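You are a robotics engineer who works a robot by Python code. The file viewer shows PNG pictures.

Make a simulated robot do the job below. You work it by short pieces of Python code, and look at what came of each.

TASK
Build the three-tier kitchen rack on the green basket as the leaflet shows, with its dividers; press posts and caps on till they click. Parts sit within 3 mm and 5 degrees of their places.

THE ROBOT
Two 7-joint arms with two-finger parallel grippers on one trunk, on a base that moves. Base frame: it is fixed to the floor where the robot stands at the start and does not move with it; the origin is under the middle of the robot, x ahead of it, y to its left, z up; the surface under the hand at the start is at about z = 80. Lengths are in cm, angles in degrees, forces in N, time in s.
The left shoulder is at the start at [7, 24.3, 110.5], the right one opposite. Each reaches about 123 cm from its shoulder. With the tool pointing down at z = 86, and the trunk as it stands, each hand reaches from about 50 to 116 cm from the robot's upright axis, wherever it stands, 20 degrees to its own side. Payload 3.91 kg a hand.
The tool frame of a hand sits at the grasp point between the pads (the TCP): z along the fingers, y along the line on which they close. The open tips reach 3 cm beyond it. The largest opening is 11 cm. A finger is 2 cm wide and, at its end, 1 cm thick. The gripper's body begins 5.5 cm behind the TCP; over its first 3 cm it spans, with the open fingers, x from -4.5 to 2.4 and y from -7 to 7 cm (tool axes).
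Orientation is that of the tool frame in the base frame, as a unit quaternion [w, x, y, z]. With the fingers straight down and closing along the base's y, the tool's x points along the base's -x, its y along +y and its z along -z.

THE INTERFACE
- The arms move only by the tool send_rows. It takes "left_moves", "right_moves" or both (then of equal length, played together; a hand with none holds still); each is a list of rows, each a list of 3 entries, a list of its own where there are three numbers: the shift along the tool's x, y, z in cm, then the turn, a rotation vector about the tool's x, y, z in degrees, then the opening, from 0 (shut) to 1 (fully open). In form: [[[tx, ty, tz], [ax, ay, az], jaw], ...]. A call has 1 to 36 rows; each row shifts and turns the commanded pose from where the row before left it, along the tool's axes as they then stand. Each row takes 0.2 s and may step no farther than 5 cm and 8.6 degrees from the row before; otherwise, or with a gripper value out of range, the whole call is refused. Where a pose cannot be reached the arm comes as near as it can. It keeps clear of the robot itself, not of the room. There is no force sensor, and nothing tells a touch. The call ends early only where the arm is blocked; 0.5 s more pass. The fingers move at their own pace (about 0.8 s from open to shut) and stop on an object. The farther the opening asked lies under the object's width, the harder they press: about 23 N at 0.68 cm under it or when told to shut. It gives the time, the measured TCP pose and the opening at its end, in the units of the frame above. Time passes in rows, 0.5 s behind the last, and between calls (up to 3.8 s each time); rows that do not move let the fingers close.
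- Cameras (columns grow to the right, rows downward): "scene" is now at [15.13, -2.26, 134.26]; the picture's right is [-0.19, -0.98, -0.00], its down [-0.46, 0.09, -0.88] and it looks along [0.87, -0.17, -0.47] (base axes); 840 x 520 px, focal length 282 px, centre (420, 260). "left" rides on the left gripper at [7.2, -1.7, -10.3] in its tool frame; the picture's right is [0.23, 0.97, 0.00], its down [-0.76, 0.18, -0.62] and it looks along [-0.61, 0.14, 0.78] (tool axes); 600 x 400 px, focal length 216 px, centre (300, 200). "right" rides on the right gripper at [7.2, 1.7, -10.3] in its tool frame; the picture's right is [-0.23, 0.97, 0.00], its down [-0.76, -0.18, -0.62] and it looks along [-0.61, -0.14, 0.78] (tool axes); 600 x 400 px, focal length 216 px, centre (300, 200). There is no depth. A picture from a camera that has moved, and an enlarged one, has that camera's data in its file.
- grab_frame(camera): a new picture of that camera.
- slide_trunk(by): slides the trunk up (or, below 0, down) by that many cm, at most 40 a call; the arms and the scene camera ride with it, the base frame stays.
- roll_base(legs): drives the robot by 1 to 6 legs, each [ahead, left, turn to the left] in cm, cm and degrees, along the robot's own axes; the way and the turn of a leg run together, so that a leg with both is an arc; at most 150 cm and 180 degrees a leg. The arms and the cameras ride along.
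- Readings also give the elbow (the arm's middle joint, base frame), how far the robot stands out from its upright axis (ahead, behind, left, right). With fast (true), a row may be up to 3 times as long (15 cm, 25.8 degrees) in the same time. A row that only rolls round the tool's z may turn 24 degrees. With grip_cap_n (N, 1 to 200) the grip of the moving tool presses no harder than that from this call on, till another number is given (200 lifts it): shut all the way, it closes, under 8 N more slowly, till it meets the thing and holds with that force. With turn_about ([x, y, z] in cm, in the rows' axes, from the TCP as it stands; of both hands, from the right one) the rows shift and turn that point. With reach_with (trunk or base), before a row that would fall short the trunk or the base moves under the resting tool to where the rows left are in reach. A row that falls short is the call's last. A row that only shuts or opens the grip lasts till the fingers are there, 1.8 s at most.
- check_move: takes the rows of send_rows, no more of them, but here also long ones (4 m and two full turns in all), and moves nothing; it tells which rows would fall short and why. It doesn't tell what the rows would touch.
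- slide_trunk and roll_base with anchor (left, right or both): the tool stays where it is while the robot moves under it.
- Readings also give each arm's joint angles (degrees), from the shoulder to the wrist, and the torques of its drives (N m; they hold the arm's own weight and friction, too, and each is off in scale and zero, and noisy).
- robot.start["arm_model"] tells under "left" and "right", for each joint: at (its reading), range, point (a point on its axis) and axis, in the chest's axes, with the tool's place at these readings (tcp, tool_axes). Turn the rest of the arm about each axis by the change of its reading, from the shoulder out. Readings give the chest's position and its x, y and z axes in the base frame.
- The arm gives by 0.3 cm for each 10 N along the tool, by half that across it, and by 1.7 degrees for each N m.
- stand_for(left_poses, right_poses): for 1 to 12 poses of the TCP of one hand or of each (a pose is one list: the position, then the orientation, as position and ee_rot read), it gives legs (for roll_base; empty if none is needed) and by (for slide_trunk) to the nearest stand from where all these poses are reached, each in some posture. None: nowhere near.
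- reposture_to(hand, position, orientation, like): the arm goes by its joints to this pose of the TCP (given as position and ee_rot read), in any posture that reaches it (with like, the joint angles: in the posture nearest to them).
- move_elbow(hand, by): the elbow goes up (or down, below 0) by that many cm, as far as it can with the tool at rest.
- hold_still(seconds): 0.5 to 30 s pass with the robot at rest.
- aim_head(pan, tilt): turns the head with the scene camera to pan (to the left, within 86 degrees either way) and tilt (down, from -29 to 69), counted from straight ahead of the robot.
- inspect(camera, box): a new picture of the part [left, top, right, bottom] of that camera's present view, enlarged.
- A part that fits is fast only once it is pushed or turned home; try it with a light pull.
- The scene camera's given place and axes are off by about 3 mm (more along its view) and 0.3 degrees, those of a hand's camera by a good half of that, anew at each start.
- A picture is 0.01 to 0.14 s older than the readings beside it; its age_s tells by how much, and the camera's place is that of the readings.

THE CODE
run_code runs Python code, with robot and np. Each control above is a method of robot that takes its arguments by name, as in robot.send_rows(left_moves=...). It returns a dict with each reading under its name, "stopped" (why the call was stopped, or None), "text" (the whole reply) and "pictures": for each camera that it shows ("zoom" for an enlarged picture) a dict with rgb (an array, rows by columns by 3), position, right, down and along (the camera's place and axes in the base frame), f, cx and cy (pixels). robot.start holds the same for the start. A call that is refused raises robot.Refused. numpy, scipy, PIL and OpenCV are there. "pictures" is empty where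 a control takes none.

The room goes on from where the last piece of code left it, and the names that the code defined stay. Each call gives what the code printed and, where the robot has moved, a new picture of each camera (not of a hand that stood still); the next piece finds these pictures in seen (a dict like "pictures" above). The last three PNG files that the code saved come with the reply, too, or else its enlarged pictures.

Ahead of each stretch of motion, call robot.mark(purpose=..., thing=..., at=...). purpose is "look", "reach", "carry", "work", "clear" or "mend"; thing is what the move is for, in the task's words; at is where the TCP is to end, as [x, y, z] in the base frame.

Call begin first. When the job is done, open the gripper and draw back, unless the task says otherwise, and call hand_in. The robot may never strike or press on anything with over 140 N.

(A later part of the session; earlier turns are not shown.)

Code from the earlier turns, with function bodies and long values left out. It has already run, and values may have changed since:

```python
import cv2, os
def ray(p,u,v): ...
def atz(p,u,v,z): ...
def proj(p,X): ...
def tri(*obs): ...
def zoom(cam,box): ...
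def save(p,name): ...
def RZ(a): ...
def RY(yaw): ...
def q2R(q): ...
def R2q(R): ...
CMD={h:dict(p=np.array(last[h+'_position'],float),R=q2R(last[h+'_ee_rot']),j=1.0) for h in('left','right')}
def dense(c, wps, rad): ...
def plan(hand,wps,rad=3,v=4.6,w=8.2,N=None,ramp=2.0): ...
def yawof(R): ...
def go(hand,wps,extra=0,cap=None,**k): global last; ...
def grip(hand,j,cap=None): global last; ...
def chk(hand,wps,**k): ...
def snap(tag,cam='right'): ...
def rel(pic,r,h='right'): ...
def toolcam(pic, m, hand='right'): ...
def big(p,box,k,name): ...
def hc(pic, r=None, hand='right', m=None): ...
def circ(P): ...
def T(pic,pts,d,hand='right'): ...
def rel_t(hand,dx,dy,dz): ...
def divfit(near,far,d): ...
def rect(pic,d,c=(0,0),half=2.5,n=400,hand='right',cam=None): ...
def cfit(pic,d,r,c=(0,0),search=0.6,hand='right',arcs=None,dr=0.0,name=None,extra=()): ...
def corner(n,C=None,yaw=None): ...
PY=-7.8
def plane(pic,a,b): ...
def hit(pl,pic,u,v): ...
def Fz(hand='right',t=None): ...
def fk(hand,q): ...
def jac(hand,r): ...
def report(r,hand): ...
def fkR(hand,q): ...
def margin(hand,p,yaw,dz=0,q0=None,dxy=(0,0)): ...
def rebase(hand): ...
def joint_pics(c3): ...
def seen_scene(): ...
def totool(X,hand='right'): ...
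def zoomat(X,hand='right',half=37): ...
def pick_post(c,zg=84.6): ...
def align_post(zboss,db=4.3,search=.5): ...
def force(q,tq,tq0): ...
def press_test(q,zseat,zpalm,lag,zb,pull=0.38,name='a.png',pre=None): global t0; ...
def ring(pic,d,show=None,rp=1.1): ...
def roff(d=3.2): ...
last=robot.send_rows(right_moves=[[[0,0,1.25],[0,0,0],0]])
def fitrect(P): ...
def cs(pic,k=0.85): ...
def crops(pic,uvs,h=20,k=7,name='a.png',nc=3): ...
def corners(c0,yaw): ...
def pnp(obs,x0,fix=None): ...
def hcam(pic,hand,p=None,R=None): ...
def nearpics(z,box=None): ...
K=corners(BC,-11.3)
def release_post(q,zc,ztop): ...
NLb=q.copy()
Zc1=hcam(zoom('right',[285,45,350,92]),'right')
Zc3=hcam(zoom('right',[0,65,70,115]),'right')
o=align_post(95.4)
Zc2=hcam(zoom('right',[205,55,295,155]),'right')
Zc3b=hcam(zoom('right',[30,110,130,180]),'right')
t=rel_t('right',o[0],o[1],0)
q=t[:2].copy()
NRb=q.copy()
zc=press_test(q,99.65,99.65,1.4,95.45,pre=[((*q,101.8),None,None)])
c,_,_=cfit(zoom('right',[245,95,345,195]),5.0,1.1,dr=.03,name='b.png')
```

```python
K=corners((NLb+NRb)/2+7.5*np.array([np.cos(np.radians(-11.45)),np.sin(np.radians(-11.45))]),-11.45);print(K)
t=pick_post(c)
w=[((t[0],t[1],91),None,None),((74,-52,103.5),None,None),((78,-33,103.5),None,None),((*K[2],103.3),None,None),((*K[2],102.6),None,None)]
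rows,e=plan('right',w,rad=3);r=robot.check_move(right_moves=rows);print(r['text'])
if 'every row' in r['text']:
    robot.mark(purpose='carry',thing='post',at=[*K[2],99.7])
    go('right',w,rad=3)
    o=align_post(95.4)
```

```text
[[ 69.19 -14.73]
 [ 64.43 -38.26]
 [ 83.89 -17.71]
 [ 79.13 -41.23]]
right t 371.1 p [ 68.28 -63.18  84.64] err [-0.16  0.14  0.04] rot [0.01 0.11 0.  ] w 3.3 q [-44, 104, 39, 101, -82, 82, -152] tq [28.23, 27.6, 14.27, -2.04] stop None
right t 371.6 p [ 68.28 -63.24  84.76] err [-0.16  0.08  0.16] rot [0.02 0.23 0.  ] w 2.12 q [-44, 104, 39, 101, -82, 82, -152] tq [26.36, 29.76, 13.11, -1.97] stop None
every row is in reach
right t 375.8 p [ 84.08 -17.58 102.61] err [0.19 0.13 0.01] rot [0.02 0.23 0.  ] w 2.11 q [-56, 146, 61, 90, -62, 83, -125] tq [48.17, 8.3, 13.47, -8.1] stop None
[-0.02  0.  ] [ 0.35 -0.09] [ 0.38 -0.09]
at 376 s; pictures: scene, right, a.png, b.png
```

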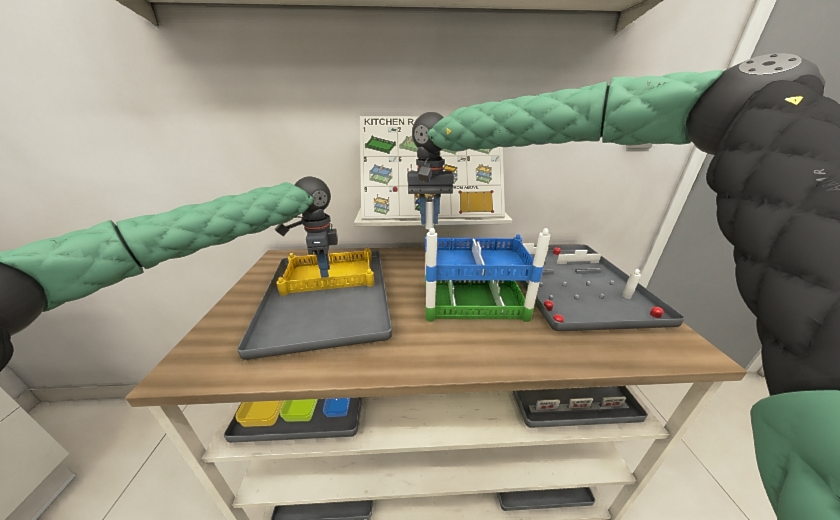

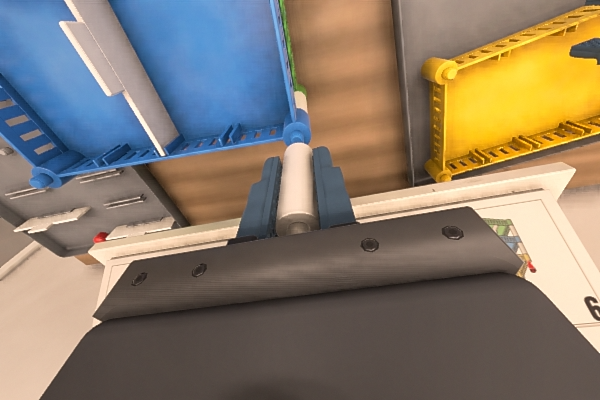

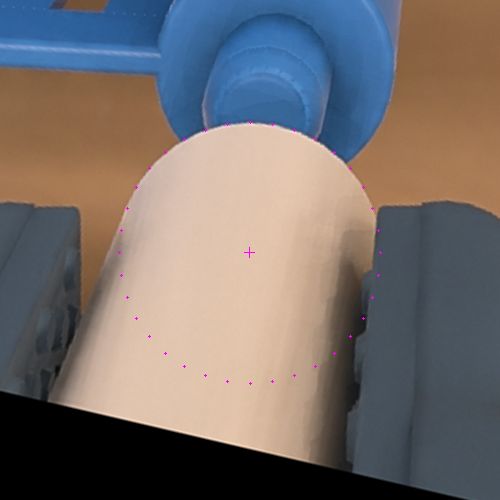

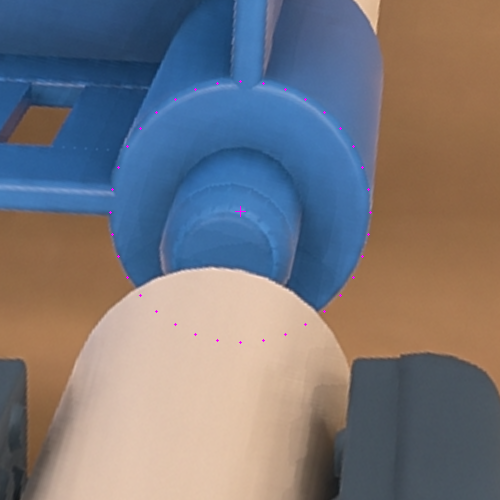

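```python
t=rel_t('right',o[0],o[1],0);q=t[:2].copy();FLb=q.copy()
zc=press_test(q,99.7,99.7,1.6,95.45,pre=[((*q,101.8),None,None)])
```

```text
right t 377.3 p [ 83.5  -17.66  99.84] err [-0.01  0.09 -0.01] rot [0.01 0.11 0.  ] w 2.11 q [-57, 145, 61, 92, -64, 81, -124] tq [46.35, 7.66, 11.01, -7.72] stop None
right t 378.7 p [ 83.65 -17.66  99.84] err [0.14 0.09 1.74] rot [0.01 0.11 0.23] w 2.11 q [-57, 146, 60, 92, -64, 81, -124] tq [16.14, 10.49, -5.38, 3.21] stop None
F 39.4
right t 380.6 p [ 83.57 -17.67  99.91] err [0.06 0.08 0.07] rot [0.   0.   0.35] w 2.11 q [-57, 145, 60, 92, -64, 80, -124] tq [48.68, 7.55, 12.53, -5.75] stop None
right t 381.4 p [ 83.51 -17.59 100.25] err [-0.    0.16  0.03] rot [ 0.34 -0.02 -0.22] w 2.18 q [-57, 145, 61, 92, -64, 81, -124] tq [50.29, 8.66, 11.96, -7.26] stop None
at 381 s; pictures: scene, right, a.png
```

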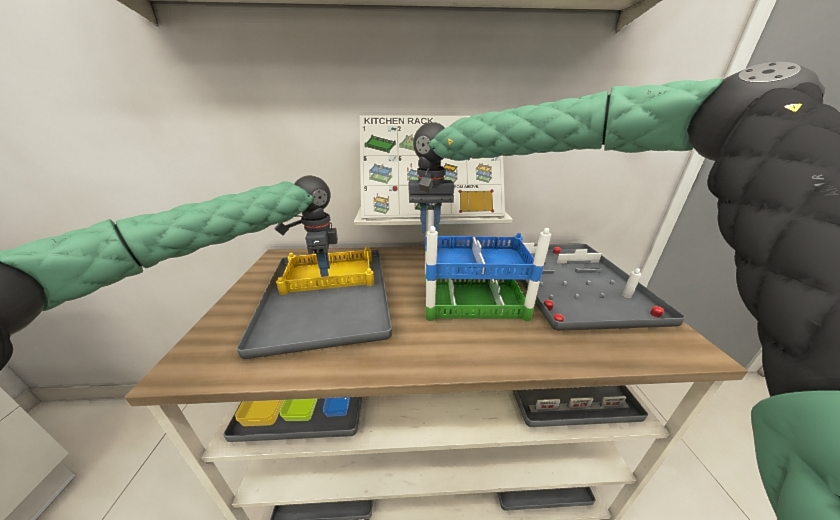

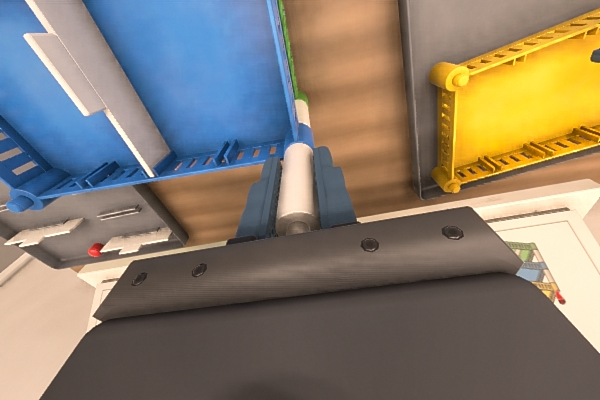

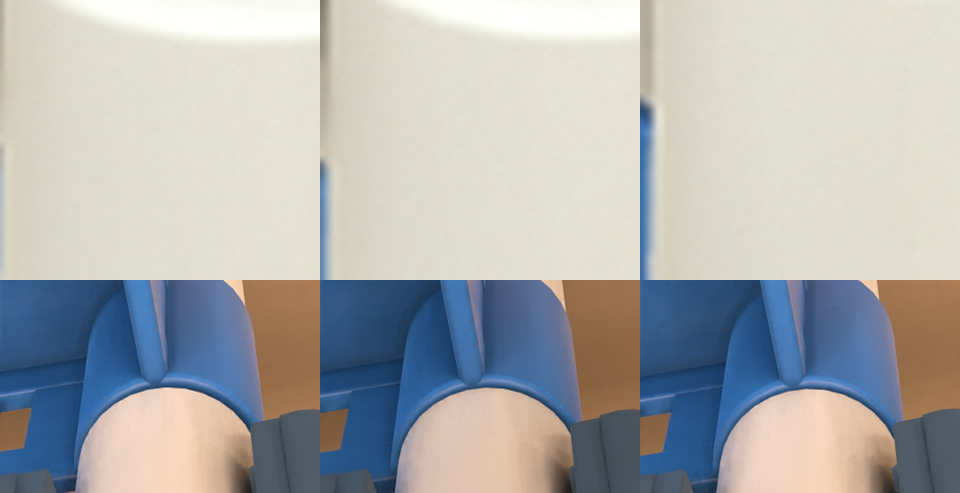

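```python
release_post(q,zc,108.2)
robot.mark(purpose='reach',thing='post',at=[67.45,-70.4,84.6])
go('right',[((*q,108.4),None,.34),((q[0]-3,q[1]-7,108.4),None,.38),((73,-46,105),PY,.42),((67.45,-70.4,96),PY,.42),((67.45,-70.4,92.8),PY,.42)],rad=1.5)
c,_,_=cfit(zoom('right',[245,95,345,195]),5.0,1.1,dr=.03,name='b.png');print(c)
```

```text
right t 382.0 p [ 83.48 -17.62  99.99] err [-0.03  0.13  0.1 ] rot [ 0.02  0.23 -0.22] w 2.18 q [-57, 145, 61, 92, -64, 81, -124] tq [48.94, 8.72, 10.87, -7.52] stop None
right t 383.0 p [ 83.57 -17.9   99.98] err [ 0.06 -0.15  0.09] rot [ 0.02  0.34 -0.22] w 3.54 q [-57, 145, 61, 92, -63, 81, -124] tq [47.18, 8.35, 13.32, -7.57] stop None
right t 387.6 p [ 67.42 -70.5   93.  ] err [-0.03 -0.1   0.2 ] rot [-0.2   0.47 -0.11] w 4.58 q [-44, 100, 48, 95, -83, 94, -160] tq [25.55, 31.16, 13.88, -1.85] stop None
[0.16 0.11]
at 388 s; pictures: scene, right, b.png
```

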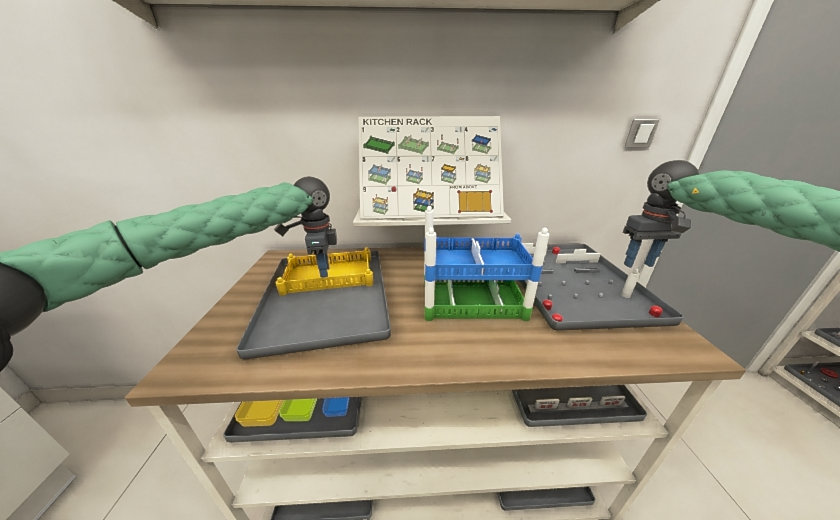

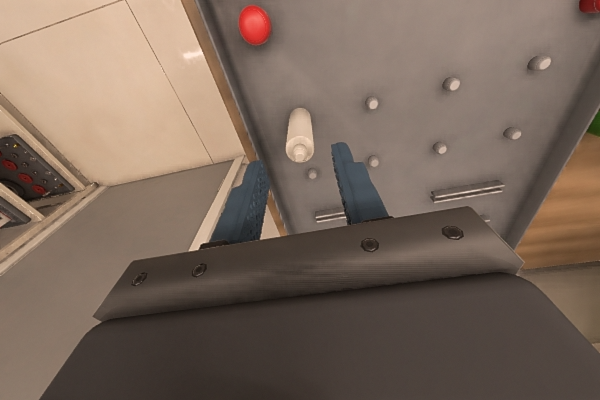

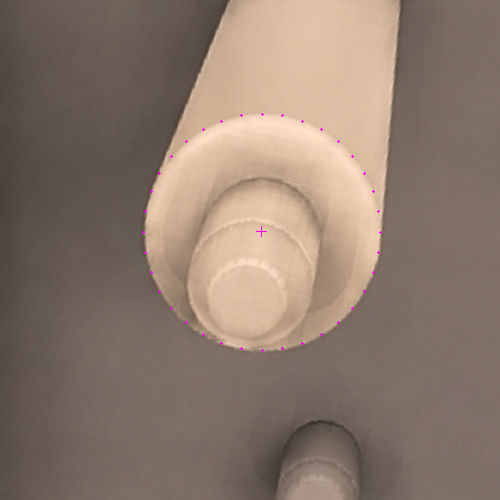

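```python
Zc3c=hcam(zoom('right',[220,0,295,50]),'right')
t=pick_post(c)
FRb=np.array([78.95,-41.25])
robot.mark(purpose='carry',thing='post',at=[*FRb,99.7])
go('right',[((t[0],t[1],90),None,None),((76,-50,103.3),None,None),((*FRb,103.3),None,None),((*FRb,102.6),None,None)],rad=3)
o=align_post(95.4)
```

```text
right t 389.3 p [ 67.21 -70.25  84.71] err [-0.09  0.02  0.11] rot [-0.08  0.46 -0.11] w 3.26 q [-47, 99, 44, 96, -84, 86, -159] tq [25.38, 30.61, 13.63, -0.51] stop None
right t 389.9 p [ 67.26 -70.24  84.67] err [-0.04  0.03  0.07] rot [ 0.02  0.34 -0.11] w 2.16 q [-47, 99, 44, 96, -84, 86, -159] tq [25.11, 29.82, 14.87, 0.43] stop None
right t 392.5 p [ 79.04 -41.34 102.69] err [ 0.09 -0.09  0.09] rot [ 0.02  0.34 -0.11] w 2.15 q [-48, 127, 53, 95, -67, 87, -139] tq [40.05, 19.54, 13.64, -5.33] stop None
[-0.1  0. ] [ 0.03 -0.02] [ 0.13 -0.02]
at 392 s; pictures: scene, right, a.png, b.png
```

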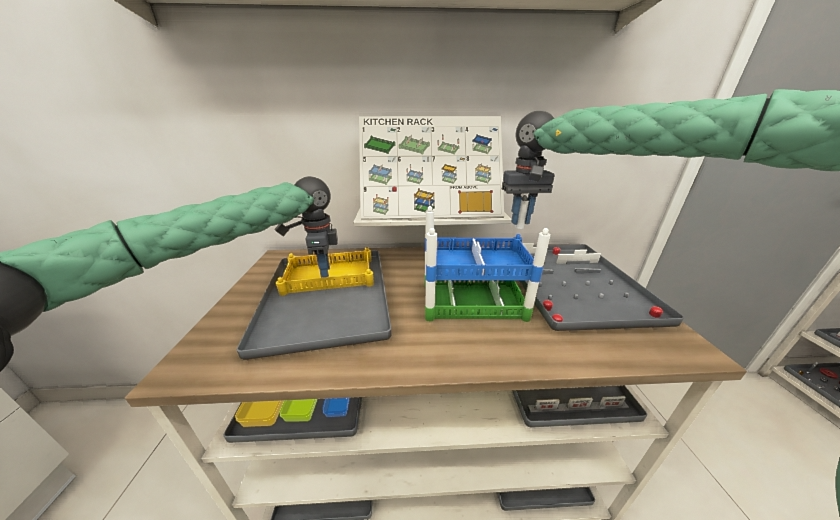

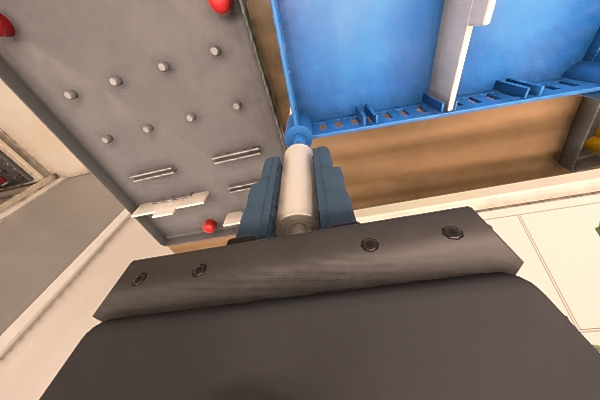

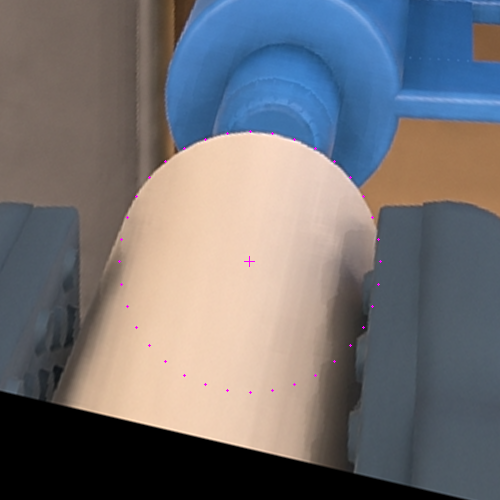

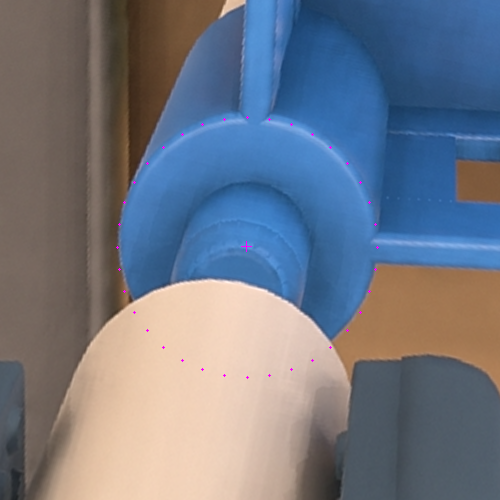

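```python
t=rel_t('right',o[0],o[1],0);q=t[:2].copy();FRb=q.copy()
zc=press_test(q,99.7,99.7,1.5,95.45,pre=[((*q,101.8),None,None)])
```

```text
right t 394.1 p [ 78.84 -41.17 100.02] err [0.02 0.09 0.17] rot [ 0.02  0.34 -0.11] w 2.15 q [-49, 126, 52, 96, -68, 84, -138] tq [39.98, 18.36, 12.18, -5.94] stop None
right t 395.5 p [ 78.79 -41.3   99.68] err [-0.03 -0.04  1.48] rot [-0.01 -0.11 -0.11] w 2.12 q [-49, 126, 51, 96, -68, 84, -138] tq [16.23, 15.67, -1.02, 1.26] stop None
F 33.1
right t 396.8 p [ 78.8  -41.27  99.71] err [-0.02 -0.01  0.03] rot [-0.11  0.01 -0.11] w 2.13 q [-49, 126, 52, 97, -68, 84, -138] tq [40.7, 20.25, 14.04, -5.49] stop None
right t 397.6 p [ 78.79 -41.13 100.06] err [-0.03  0.13  0.  ] rot [-0.46 -0.08  0.  ] w 2.2 q [-49, 126, 52, 97, -68, 84, -138] tq [41.44, 19.48, 13.89, -5.09] stop None
at 398 s; pictures: scene, right, a.png
```

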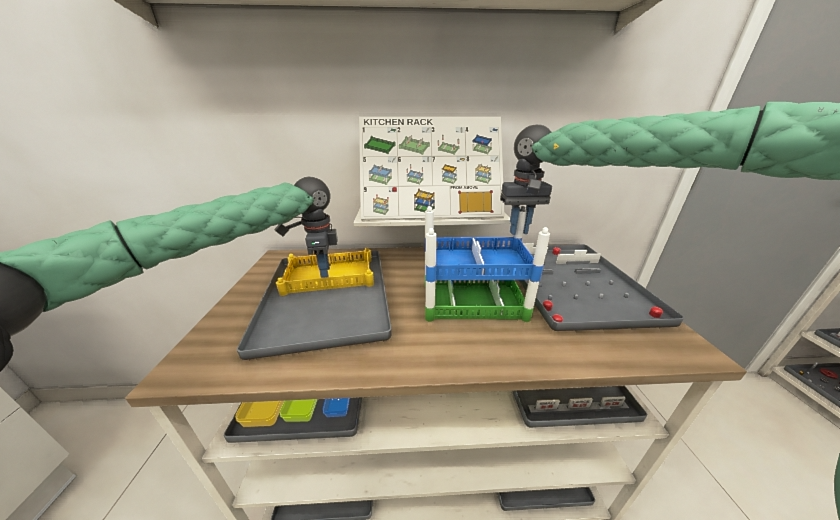

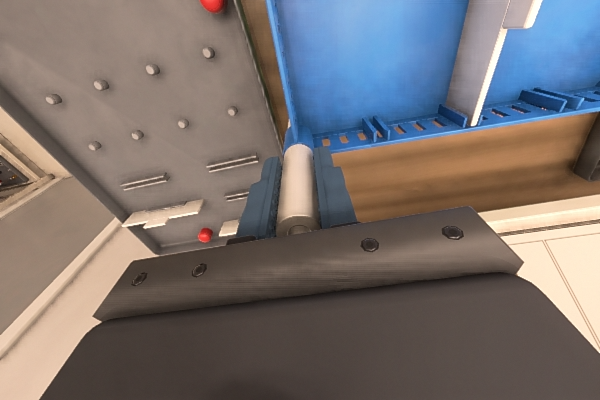

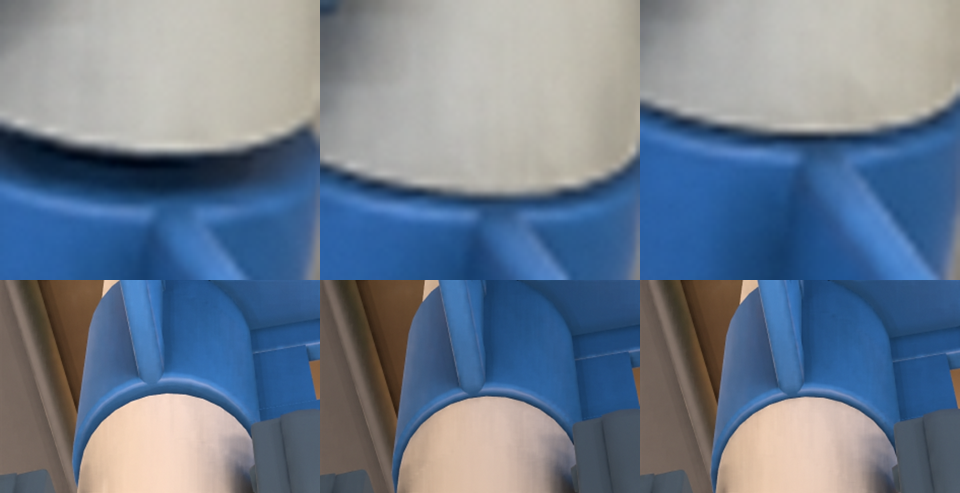

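```python
release_post(q,zc,108.4)
robot.mark(purpose='clear',thing='post',at=[77,-53,110])
go('right',[((*q,108.6),None,.32),((77,-53,110),PY,.3)],rad=1.2)
ZG=zoom('scene',[415,200,555,287]);save(ZG,'a.png');CG=cs(ZG)
K=corners((74.0,-27.9),-11.35);uvs=np.round([proj(CG,(*k,104.15)) for k in K]);print(uvs);crops(ZG,uvs,name='b.png',nc=4,k=6)
Z1=zoom('left',[240,80,380,200]);save(Z1,'c.png')
```

```text
right t 398.3 p [ 78.83 -41.17  99.75] err [0.01 0.09 0.02] rot [0.01 0.11 0.  ] w 2.19 q [-49, 126, 52, 97, -68, 84, -138] tq [39.0, 19.67, 12.61, -5.31] stop None
right t 399.1 p [ 78.8  -41.18  99.79] err [-0.02  0.08  0.06] rot [0.02 0.23 0.  ] w 3.57 q [-49, 126, 52, 97, -68, 84, -138] tq [40.58, 18.15, 11.82, -4.77] stop None
right t 401.1 p [ 77.09 -53.2  110.  ] err [ 0.09 -0.2   0.  ] rot [0.01 0.11 0.  ] w 3.39 q [-42, 121, 53, 89, -68, 96, -149] tq [36.67, 25.23, 11.61, -6.62] stop None
[[ 95. 172.]
 [774. 174.]
 [ 87.  44.]
 [642.  45.]]
at 401 s; pictures: scene, right, a.png, b.png, c.png
```

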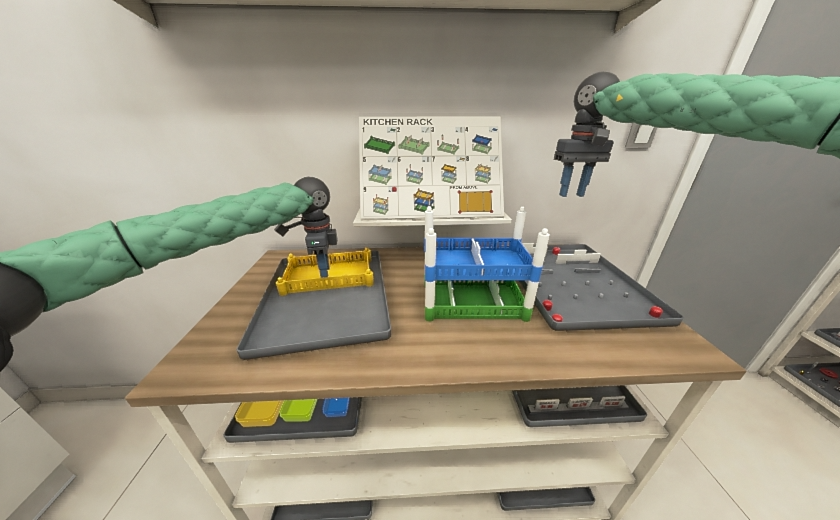

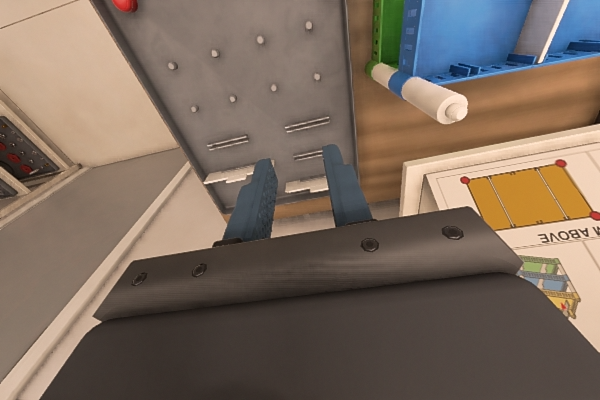

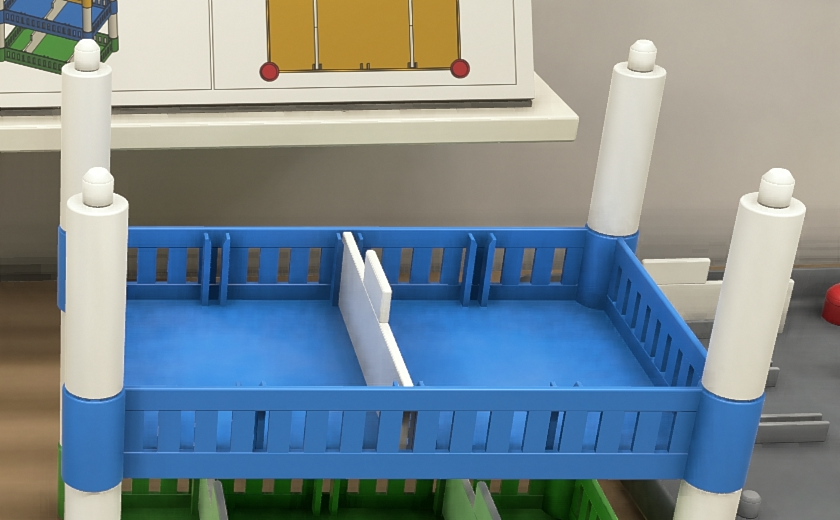

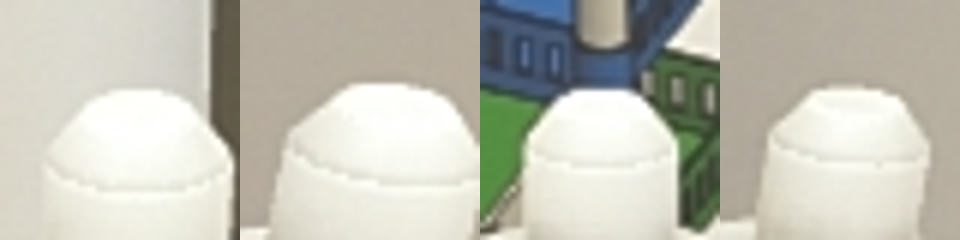

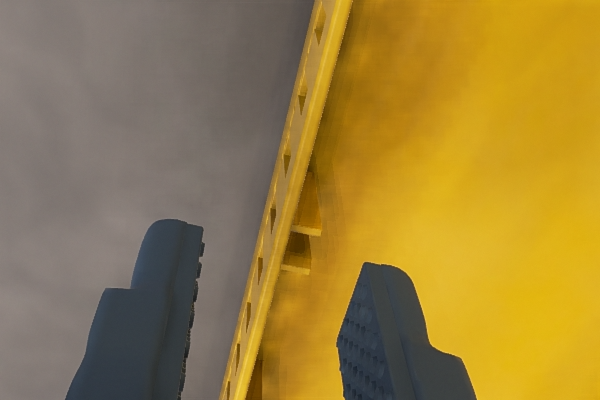

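```python
xg,Pg,r_=pnp([(CG,i,uv,.5) for i,uv in enumerate([(98.2,169.3),(778.2,170.5),(87.2,40.5),(644.0,41.5)])],[74,-28,104.1,0,0,-11]);print(xg,Pg,r_)
d=CMD['left']['p'][2]-84.25
print(T(Z1,[(291,228),(321,233),(281,267),(310,271)],d,'left'),T(Z1,[(344,3),(241,397)],d,'left'),last['left_position'],CMD['left']['p'])
t=rel_t('left',0.15,0.44,0)
w=[((t[0],t[1],84.55),None,None),((t[0],t[1],89),None,None),((70,11,92),None,None),((68,8,109),-92,None),((67.5,1,110.8),-94,None),((67.1,-26.3,110.7),-101.2,None)]
chk('left',w,rad=3)
```

```text
[ 73.86 -27.93 104.32   0.04  -0.06 -11.12] [[ 68.81 -14.7  104.32]
 [ 64.18 -38.25 104.31]
 [ 83.53 -17.6  104.34]
 [ 78.9  -41.15 104.32]] [-0.3 -0.1  0.3  0.1  0.4  0.1 -0.4 -0.1]
[[ 0.68  0.24  4.55]
 [ 0.72  0.92  4.55]
 [-0.3   0.25  4.55]
 [-0.25  0.93  4.55]] [[ 5.2   0.09  4.55]
 [-4.24  0.13  4.55]] [86.72, 11.25, 88.92] [86.85 11.4  88.8 ]
19 every row is in reach
at 401 s; pictures: scene
```

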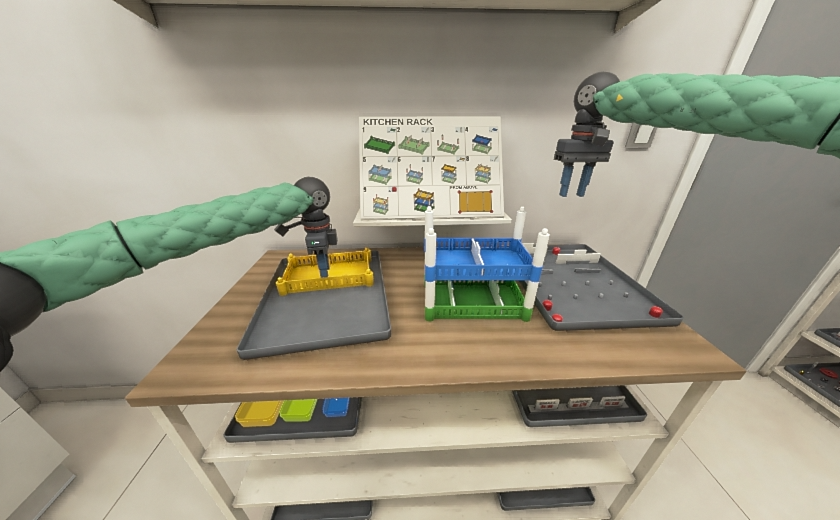

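```python
t=rel_t('left',0.2,0.46,0)
robot.mark(purpose='reach',thing='yellow basket',at=[t[0],t[1],84.55])
go('left',[((t[0],t[1],87.6),None,.25),((t[0],t[1],84.55),None,.22)],v=2.5)
grip('left',0,cap=200)
if 0.6<last['left_gripper_width']<1.3:
    robot.mark(purpose='carry',thing='yellow basket',at=[67.1,-26.25,107.1])
    go('left',[((t[0],t[1],89),None,None),((70,11,92),None,None),((68,8,110),-92,None),((67.5,1,111.2),-94,None),((67.1,-26.25,110.7),-101.1,None)],rad=3,v=3.8)
    ZA=zoom('scene',[415,168,565,261]);save(ZA,'b.png');C=cs(ZA)
    K=corners((73.9,-27.95),-11.2)
    uvs=[proj(C,(*k,111.7)) for k in K]+[proj(C,(*k,104.25)) for k in K[:2]];uvs=np.round(uvs);print(uvs)
    crops(ZA,uvs,name='a.png')
    ZR=zoom('right',[420,75,560,185]);save(ZR,'c.png')
```

```text
left t 402.3 p [87.21 11.52 84.63] err [-0.1  -0.08  0.08] rot [0.24 0.08 0.09] w 2.45 q [90, 33, -87, 88, 89, -92, -35] tq [52.0, -1.69, 21.29, 0.72] stop None
left t 403.1 p [87.23 11.53 84.62] err [-0.08 -0.07  0.07] rot [ 0.32  0.16 -0.08] w 0.98 q [90, 33, -87, 88, 89, -92, -35] tq [52.22, -0.74, 21.22, 0.97] stop None
left t 408.1 p [ 67.1  -26.16 110.75] err [0.   0.09 0.05] rot [0.1  0.23 0.23] w 0.98 q [109, 2, -82, 84, 108, -100, -16] tq [48.97, 4.11, 20.7, -4.79] stop None
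[[ 87. 143.]
 [763. 142.]
 [ 78.  54.]
 [624.  53.]
 [ 84. 339.]
 [721. 338.]]
at 408 s; pictures: scene, left, b.png, a.png, c.png
```

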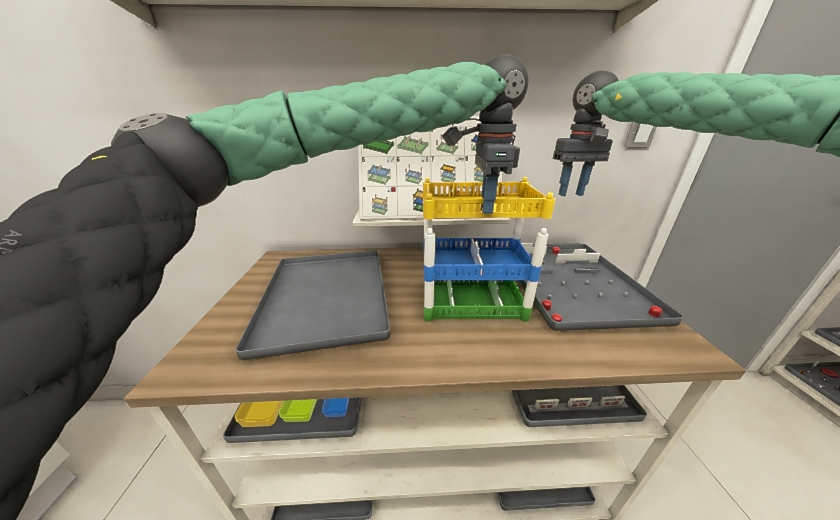

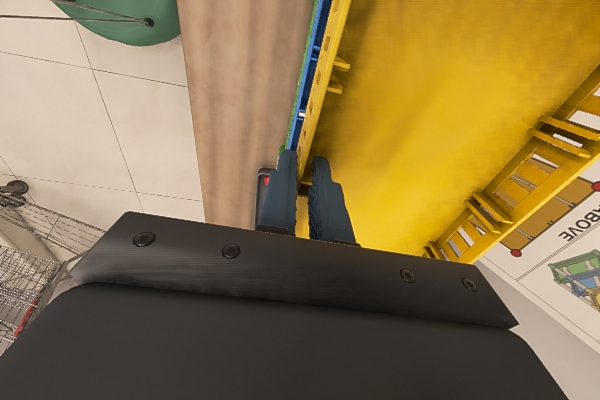

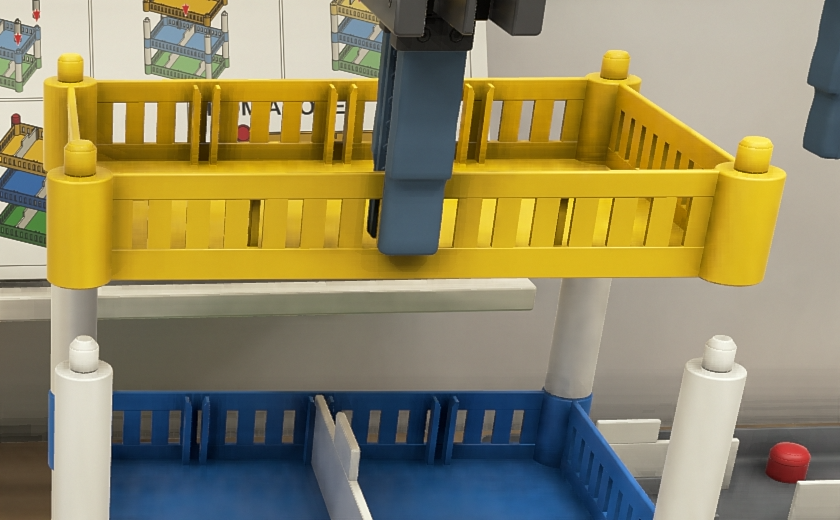

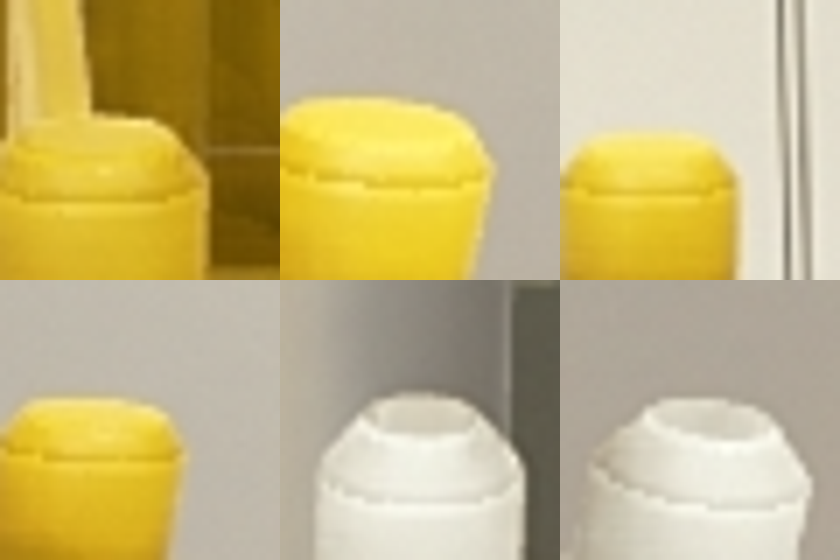

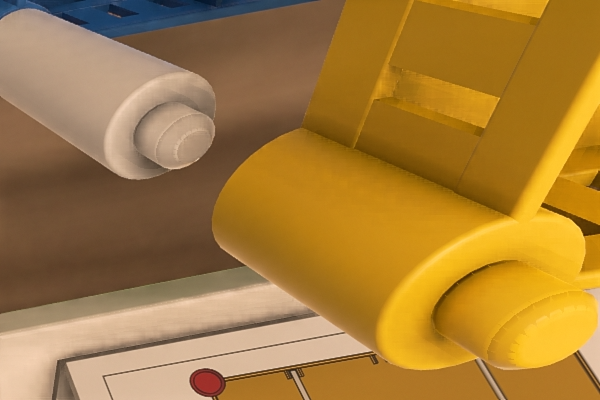

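```python
ob=[(C,0,(80.4,142.3),.5),(C,1,(757.6,139.0),.5),(C,2,(71.0,54.4),.5),(C,3,(617.3,51.7),.5)]
xb,Pb,r_=pnp(ob,[74,-28,111,0,0,-11]);print(xb,Pb,r_)
og=[(C,0,(84.3,338.6),.5),(C,1,(722.0,338.0),.5)]
xg2,Pg2,r_=pnp(og,[74,-28,104,0,0,-11],{3:(0,.3),4:(0,.01)});print(xg2,Pg2,r_)
CR_=hcam(ZR,'right',last['right_position'],q2R(last['right_ee_rot']))
print(atz(CR_,194,146,Pg2[3,2]),atz(CR_,556,333,Pb[3,2]),tri((CR_,556,333),(C,617.3,51.7)))
```

```text
[ 73.87 -27.67 111.76  -0.11   0.21 -10.88] [[ 68.78 -14.47 111.76]
 [ 64.24 -38.04 111.81]
 [ 83.51 -17.3  111.71]
 [ 78.97 -40.87 111.76]] [ 0.4 -0.1 -0.4 -0.  -0.7  0.1  0.7  0. ]
[ 73.78 -27.92 104.3   -0.    -0.   -11.16] [[ 68.75 -14.7  104.3 ]
 [ 64.1  -38.25 104.3 ]
 [ 83.46 -17.6  104.3 ]
 [ 78.82 -41.15 104.3 ]] [ 0. -0. -0. -0. -0. -0.]
[ 78.87 -41.32 104.3 ] [ 78.92 -41.17 111.76] (array([ 79.11, -40.98, 111.66]), [0.07, 0.07])
at 408 s; pictures: none, as the robot has not moved
```

```python
p=CMD['left']['p'].copy();qy=p[:2]+[-0.02,-0.2]
tl0=last['left_joint torques'][0]
robot.mark(purpose='carry',thing='yellow basket',at=[*qy,107.0])
go('left',[((*qy,109.6),-101.3,None),((*qy,106.95),None,None)],v=0.6,rad=0);print('F',Fz('left',tl0))
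ZA=zoom('scene',[415,180,565,273]);save(ZA,'a.png');ZR=zoom('right',[400,65,540,175]);save(ZR,'b.png')
```

```text
left t 410.2 p [ 67.05 -26.5  107.09] err [-0.03 -0.05  0.14] rot [ 0.23 -0.1   0.02] w 0.98 q [108, 2, -84, 86, 106, -98, -16] tq [43.6, 2.55, 16.83, -3.21] stop None
F 8.9
at 410 s; pictures: scene, left, a.png, b.png
```

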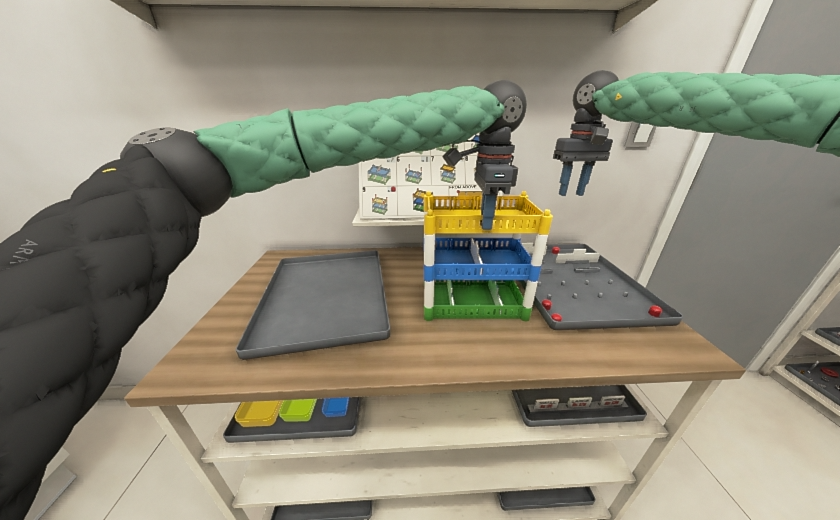

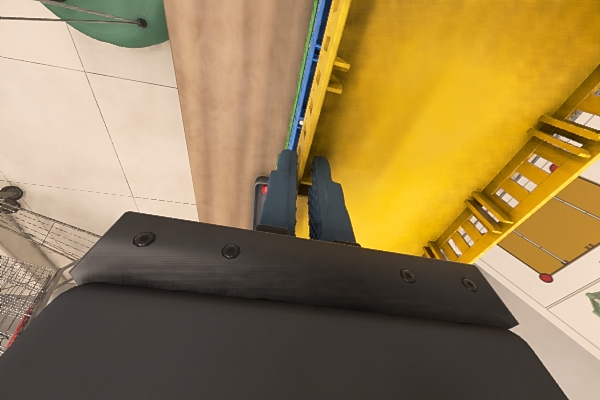

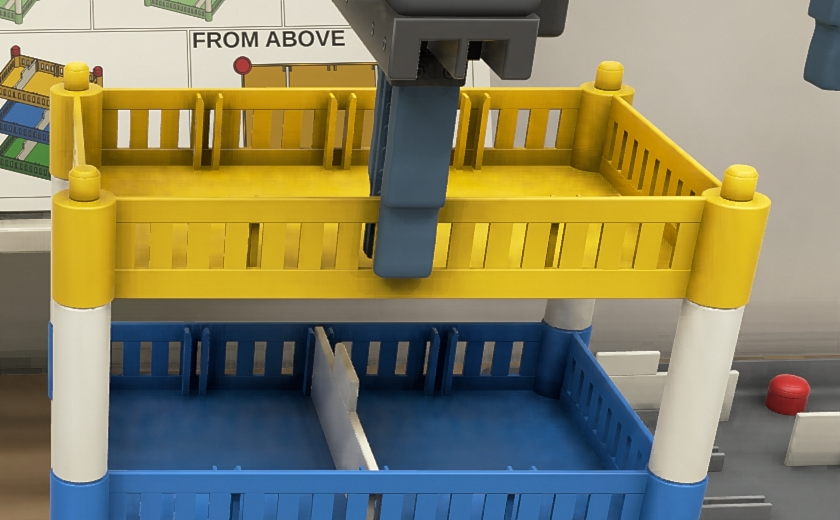

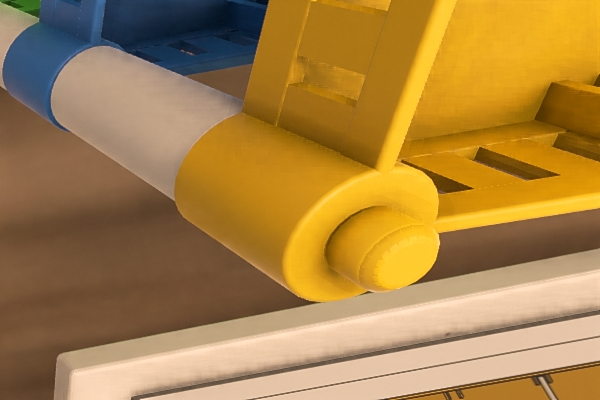

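```python
robot.mark(purpose='clear',thing='yellow basket',at=[66,14,110])
grip('left',0.26)
go('left',[((*qy,112.8),None,None),((66,-2,112.8),-95,.3),((66,14,110),-90,.3)],rad=1.5)
robot.mark(purpose='reach',thing='divider',at=[87.0,-70.2,85.75])
go('right',[((84,-66,99),-75,.22),((87.0,-69.9,92),-98,.22)],rad=3)
Zn=zoomat((7.25,0,8.05));Zf=zoomat((-7.25,0,8.05));save(Zn,'a.png');save(Zf,'b.png')
```

```text
left t 411.1 p [ 67.06 -26.42 106.84] err [-0.02  0.03 -0.11] rot [0.25 0.06 0.1 ] w 2.85 q [107, 3, -84, 86, 106, -98, -16] tq [47.8, 4.22, 20.49, -4.06] stop None
left t 414.0 p [ 65.87  14.11 109.93] err [-0.13  0.11 -0.07] rot [-0.08 -0.08 -0.  ] w 3.29 q [111, 44, -85, 112, 111, -102, -19] tq [41.06, -7.72, 18.94, -4.91] stop None
right t 417.3 p [ 87.08 -69.83  92.1 ] err [0.08 0.07 0.1 ] rot [ 0.27  0.39 -0.03] w 2.38 q [-55, 127, 39, 65, -62, 80, -82] tq [43.4, 21.73, 8.89, -7.65] stop None
at 417 s; pictures: scene, right, left, a.png, b.png
```

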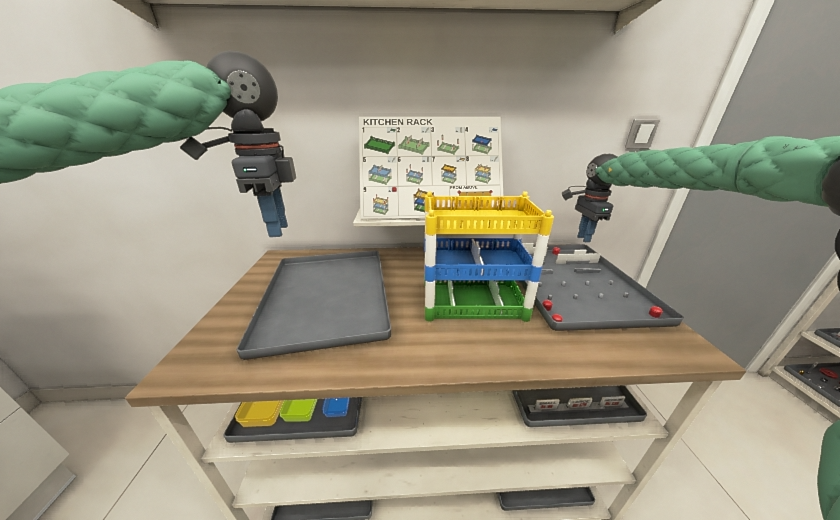

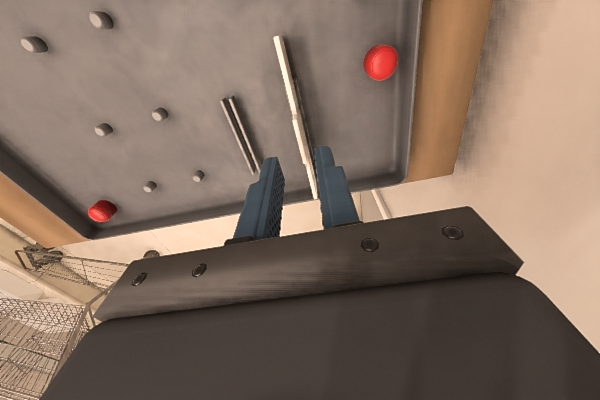

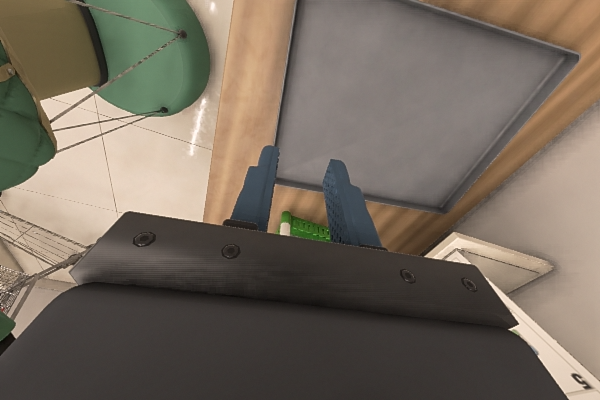

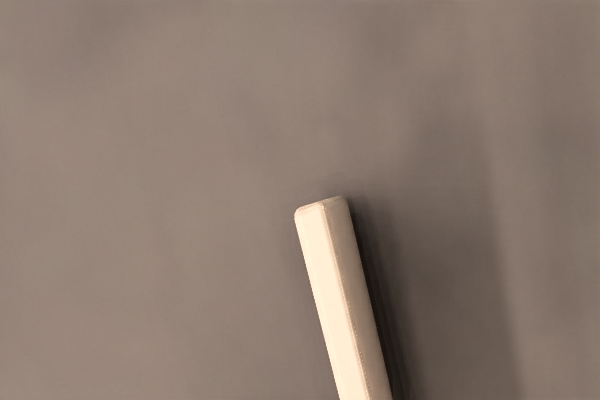

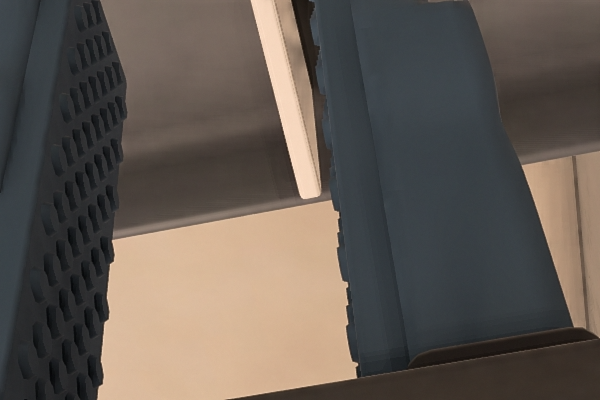

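```python
Zc4=hcam(zoom('right',[345,38,415,85]),'right');save(Zc4,'c.png')
dx,dy,ang=divfit((Zn,307,207),(Zf,309,198),8.1);print(dx,dy,ang)
YC=np.array([73.95,-27.85]);uy=np.array([np.sin(np.radians(11.25)),np.cos(np.radians(11.25))])
SL=YC+6*uy;SR=YC-6*uy
t=rel_t('right',dx,dy,0)
w=[((t[0],t[1],91),None,None),((79,-60,110),-55,None),((75,-46,115.3),-25,None),((*SL,115),-11.25,None),((*SL,112.55),-11.25,None)]
rows,e=plan('right',w,rad=2.5);r=robot.check_move(right_moves=rows);print(len(rows),r['text'])
if 'every row' in r['text']:
    go('right',[((t[0],t[1],89.5),-98+ang,.2),((t[0],t[1],85.75),None,.16)],v=3)
    grip('right',0,cap=200)
    if last['right_gripper_width']>0.15:
        robot.mark(purpose='carry',thing='divider',at=[*SL,108.55])
        go('right',w,rad=2.5)
        Zn=zoomat((7.25,0,3.5));save(Zn,'a.png')
        ZA=zoom('scene',[420,170,500,230]);save(ZA,'b.png')
```

```text
ends [7.19 0.06 8.1 ] [-7.29  0.12  8.1 ] len 14.475680319326026 ang -0.25850043811443535
-0.06438408448656219 0.08834157830538925 -0.25850043811443535
17 every row is in reach
right t 419.1 p [ 87.03 -69.97  85.81] err [-0.05  0.01  0.06] rot [-0.06  0.25 -0.25] w 1.75 q [-58, 127, 36, 66, -61, 74, -82] tq [43.8, 21.29, 11.25, -7.37] stop None
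right t 419.7 p [ 87.07 -69.94  85.85] err [-0.01  0.04  0.1 ] rot [ 0.07 -0.09 -0.25] w 0.33 q [-58, 127, 36, 66, -61, 74, -82] tq [44.57, 20.45, 10.3, -7.16] stop None
right t 424.4 p [ 75.09 -22.17 112.47] err [-0.03 -0.2  -0.08] rot [-0.1   0.13 -0.11] w 0.33 q [-41, 141, 54, 99, -54, 85, -123] tq [39.58, 13.73, 10.24, -8.51] stop None
at 424 s; pictures: scene, right, c.png, a.png, b.png
```

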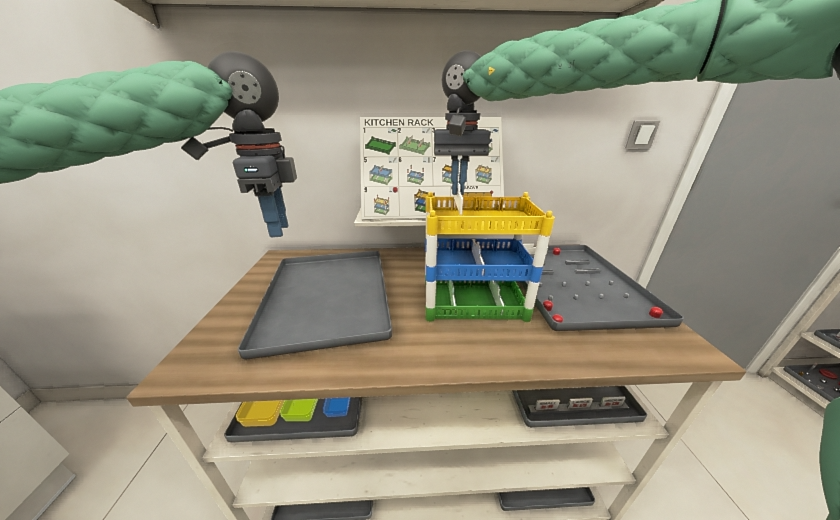

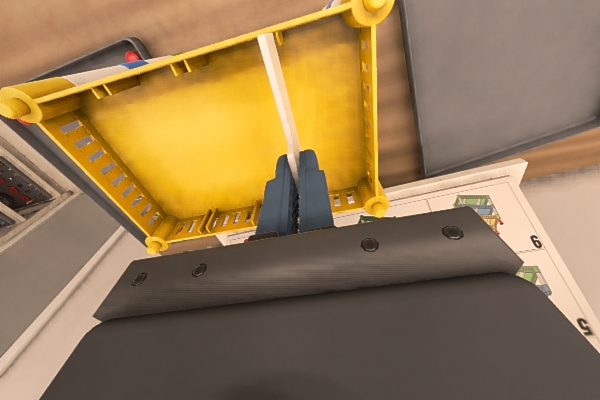

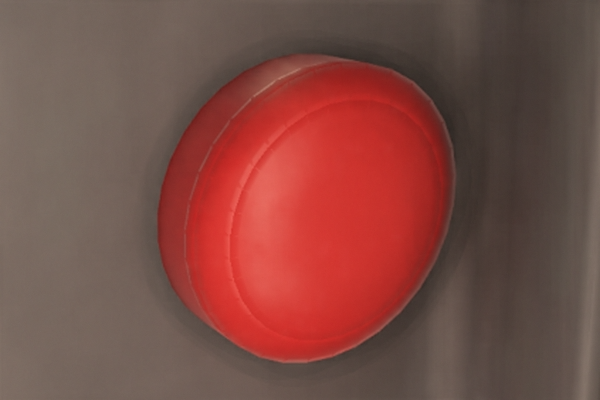

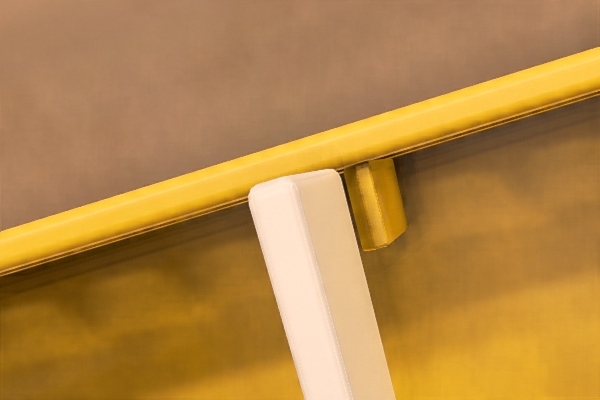

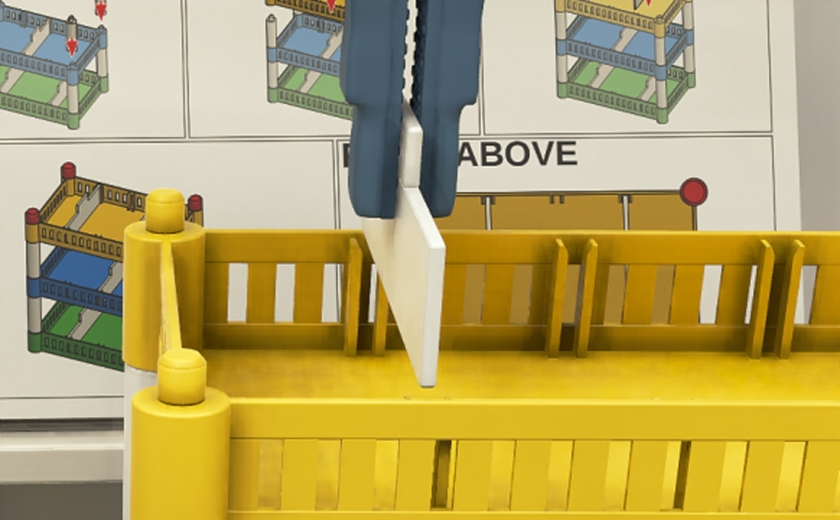

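```python
d=112.5-106.85
print('div top near end',T(Zn,[(249,188),(292,175),(270,181)],1.8),'bottom corner',T(Zn,[(337,169)],5.3))
print('wall inner edge',T(Zn,[(0,270),(400,146),(599,89)],d),'outer',T(Zn,[(0,231),(599,47)],d))
print('rib top',T(Zn,[(362,165),(379,246)],d+.15))
o=[]
for X in [(7.5,6),(-7.5,6),(7.5,-18),(-7.5,-18)]:
    Z=zoomat((*X,d));c_,r_,im=cfit(Z,d,1.2,c=X,search=.5);print(X,c_);o.append(cv2.resize(im,(280,280)))
save(np.hstack(o),'a.png')
```

```text
div top near end [[ 7.41 -0.15  1.8 ]
 [ 7.41  0.19  1.8 ]
 [ 7.42  0.02  1.8 ]] bottom corner [[7.41 0.17 5.3 ]]
wall inner edge [[ 7.41 -3.44  5.65]
 [ 7.44  0.78  5.65]
 [ 7.42  2.73  5.65]] outer [[ 7.71 -3.29  5.65]
 [ 7.72  2.78  5.65]]
rib top [[7.39 0.37 5.8 ]
 [6.73 0.35 5.8 ]]
(7.5, 6) [7.6  5.91]
(-7.5, 6) [-7.52  5.96]
(7.5, -18) [  7.49 -18.2 ]
(-7.5, -18) [ -7.62 -18.25]
at 424 s; pictures: a.png
```

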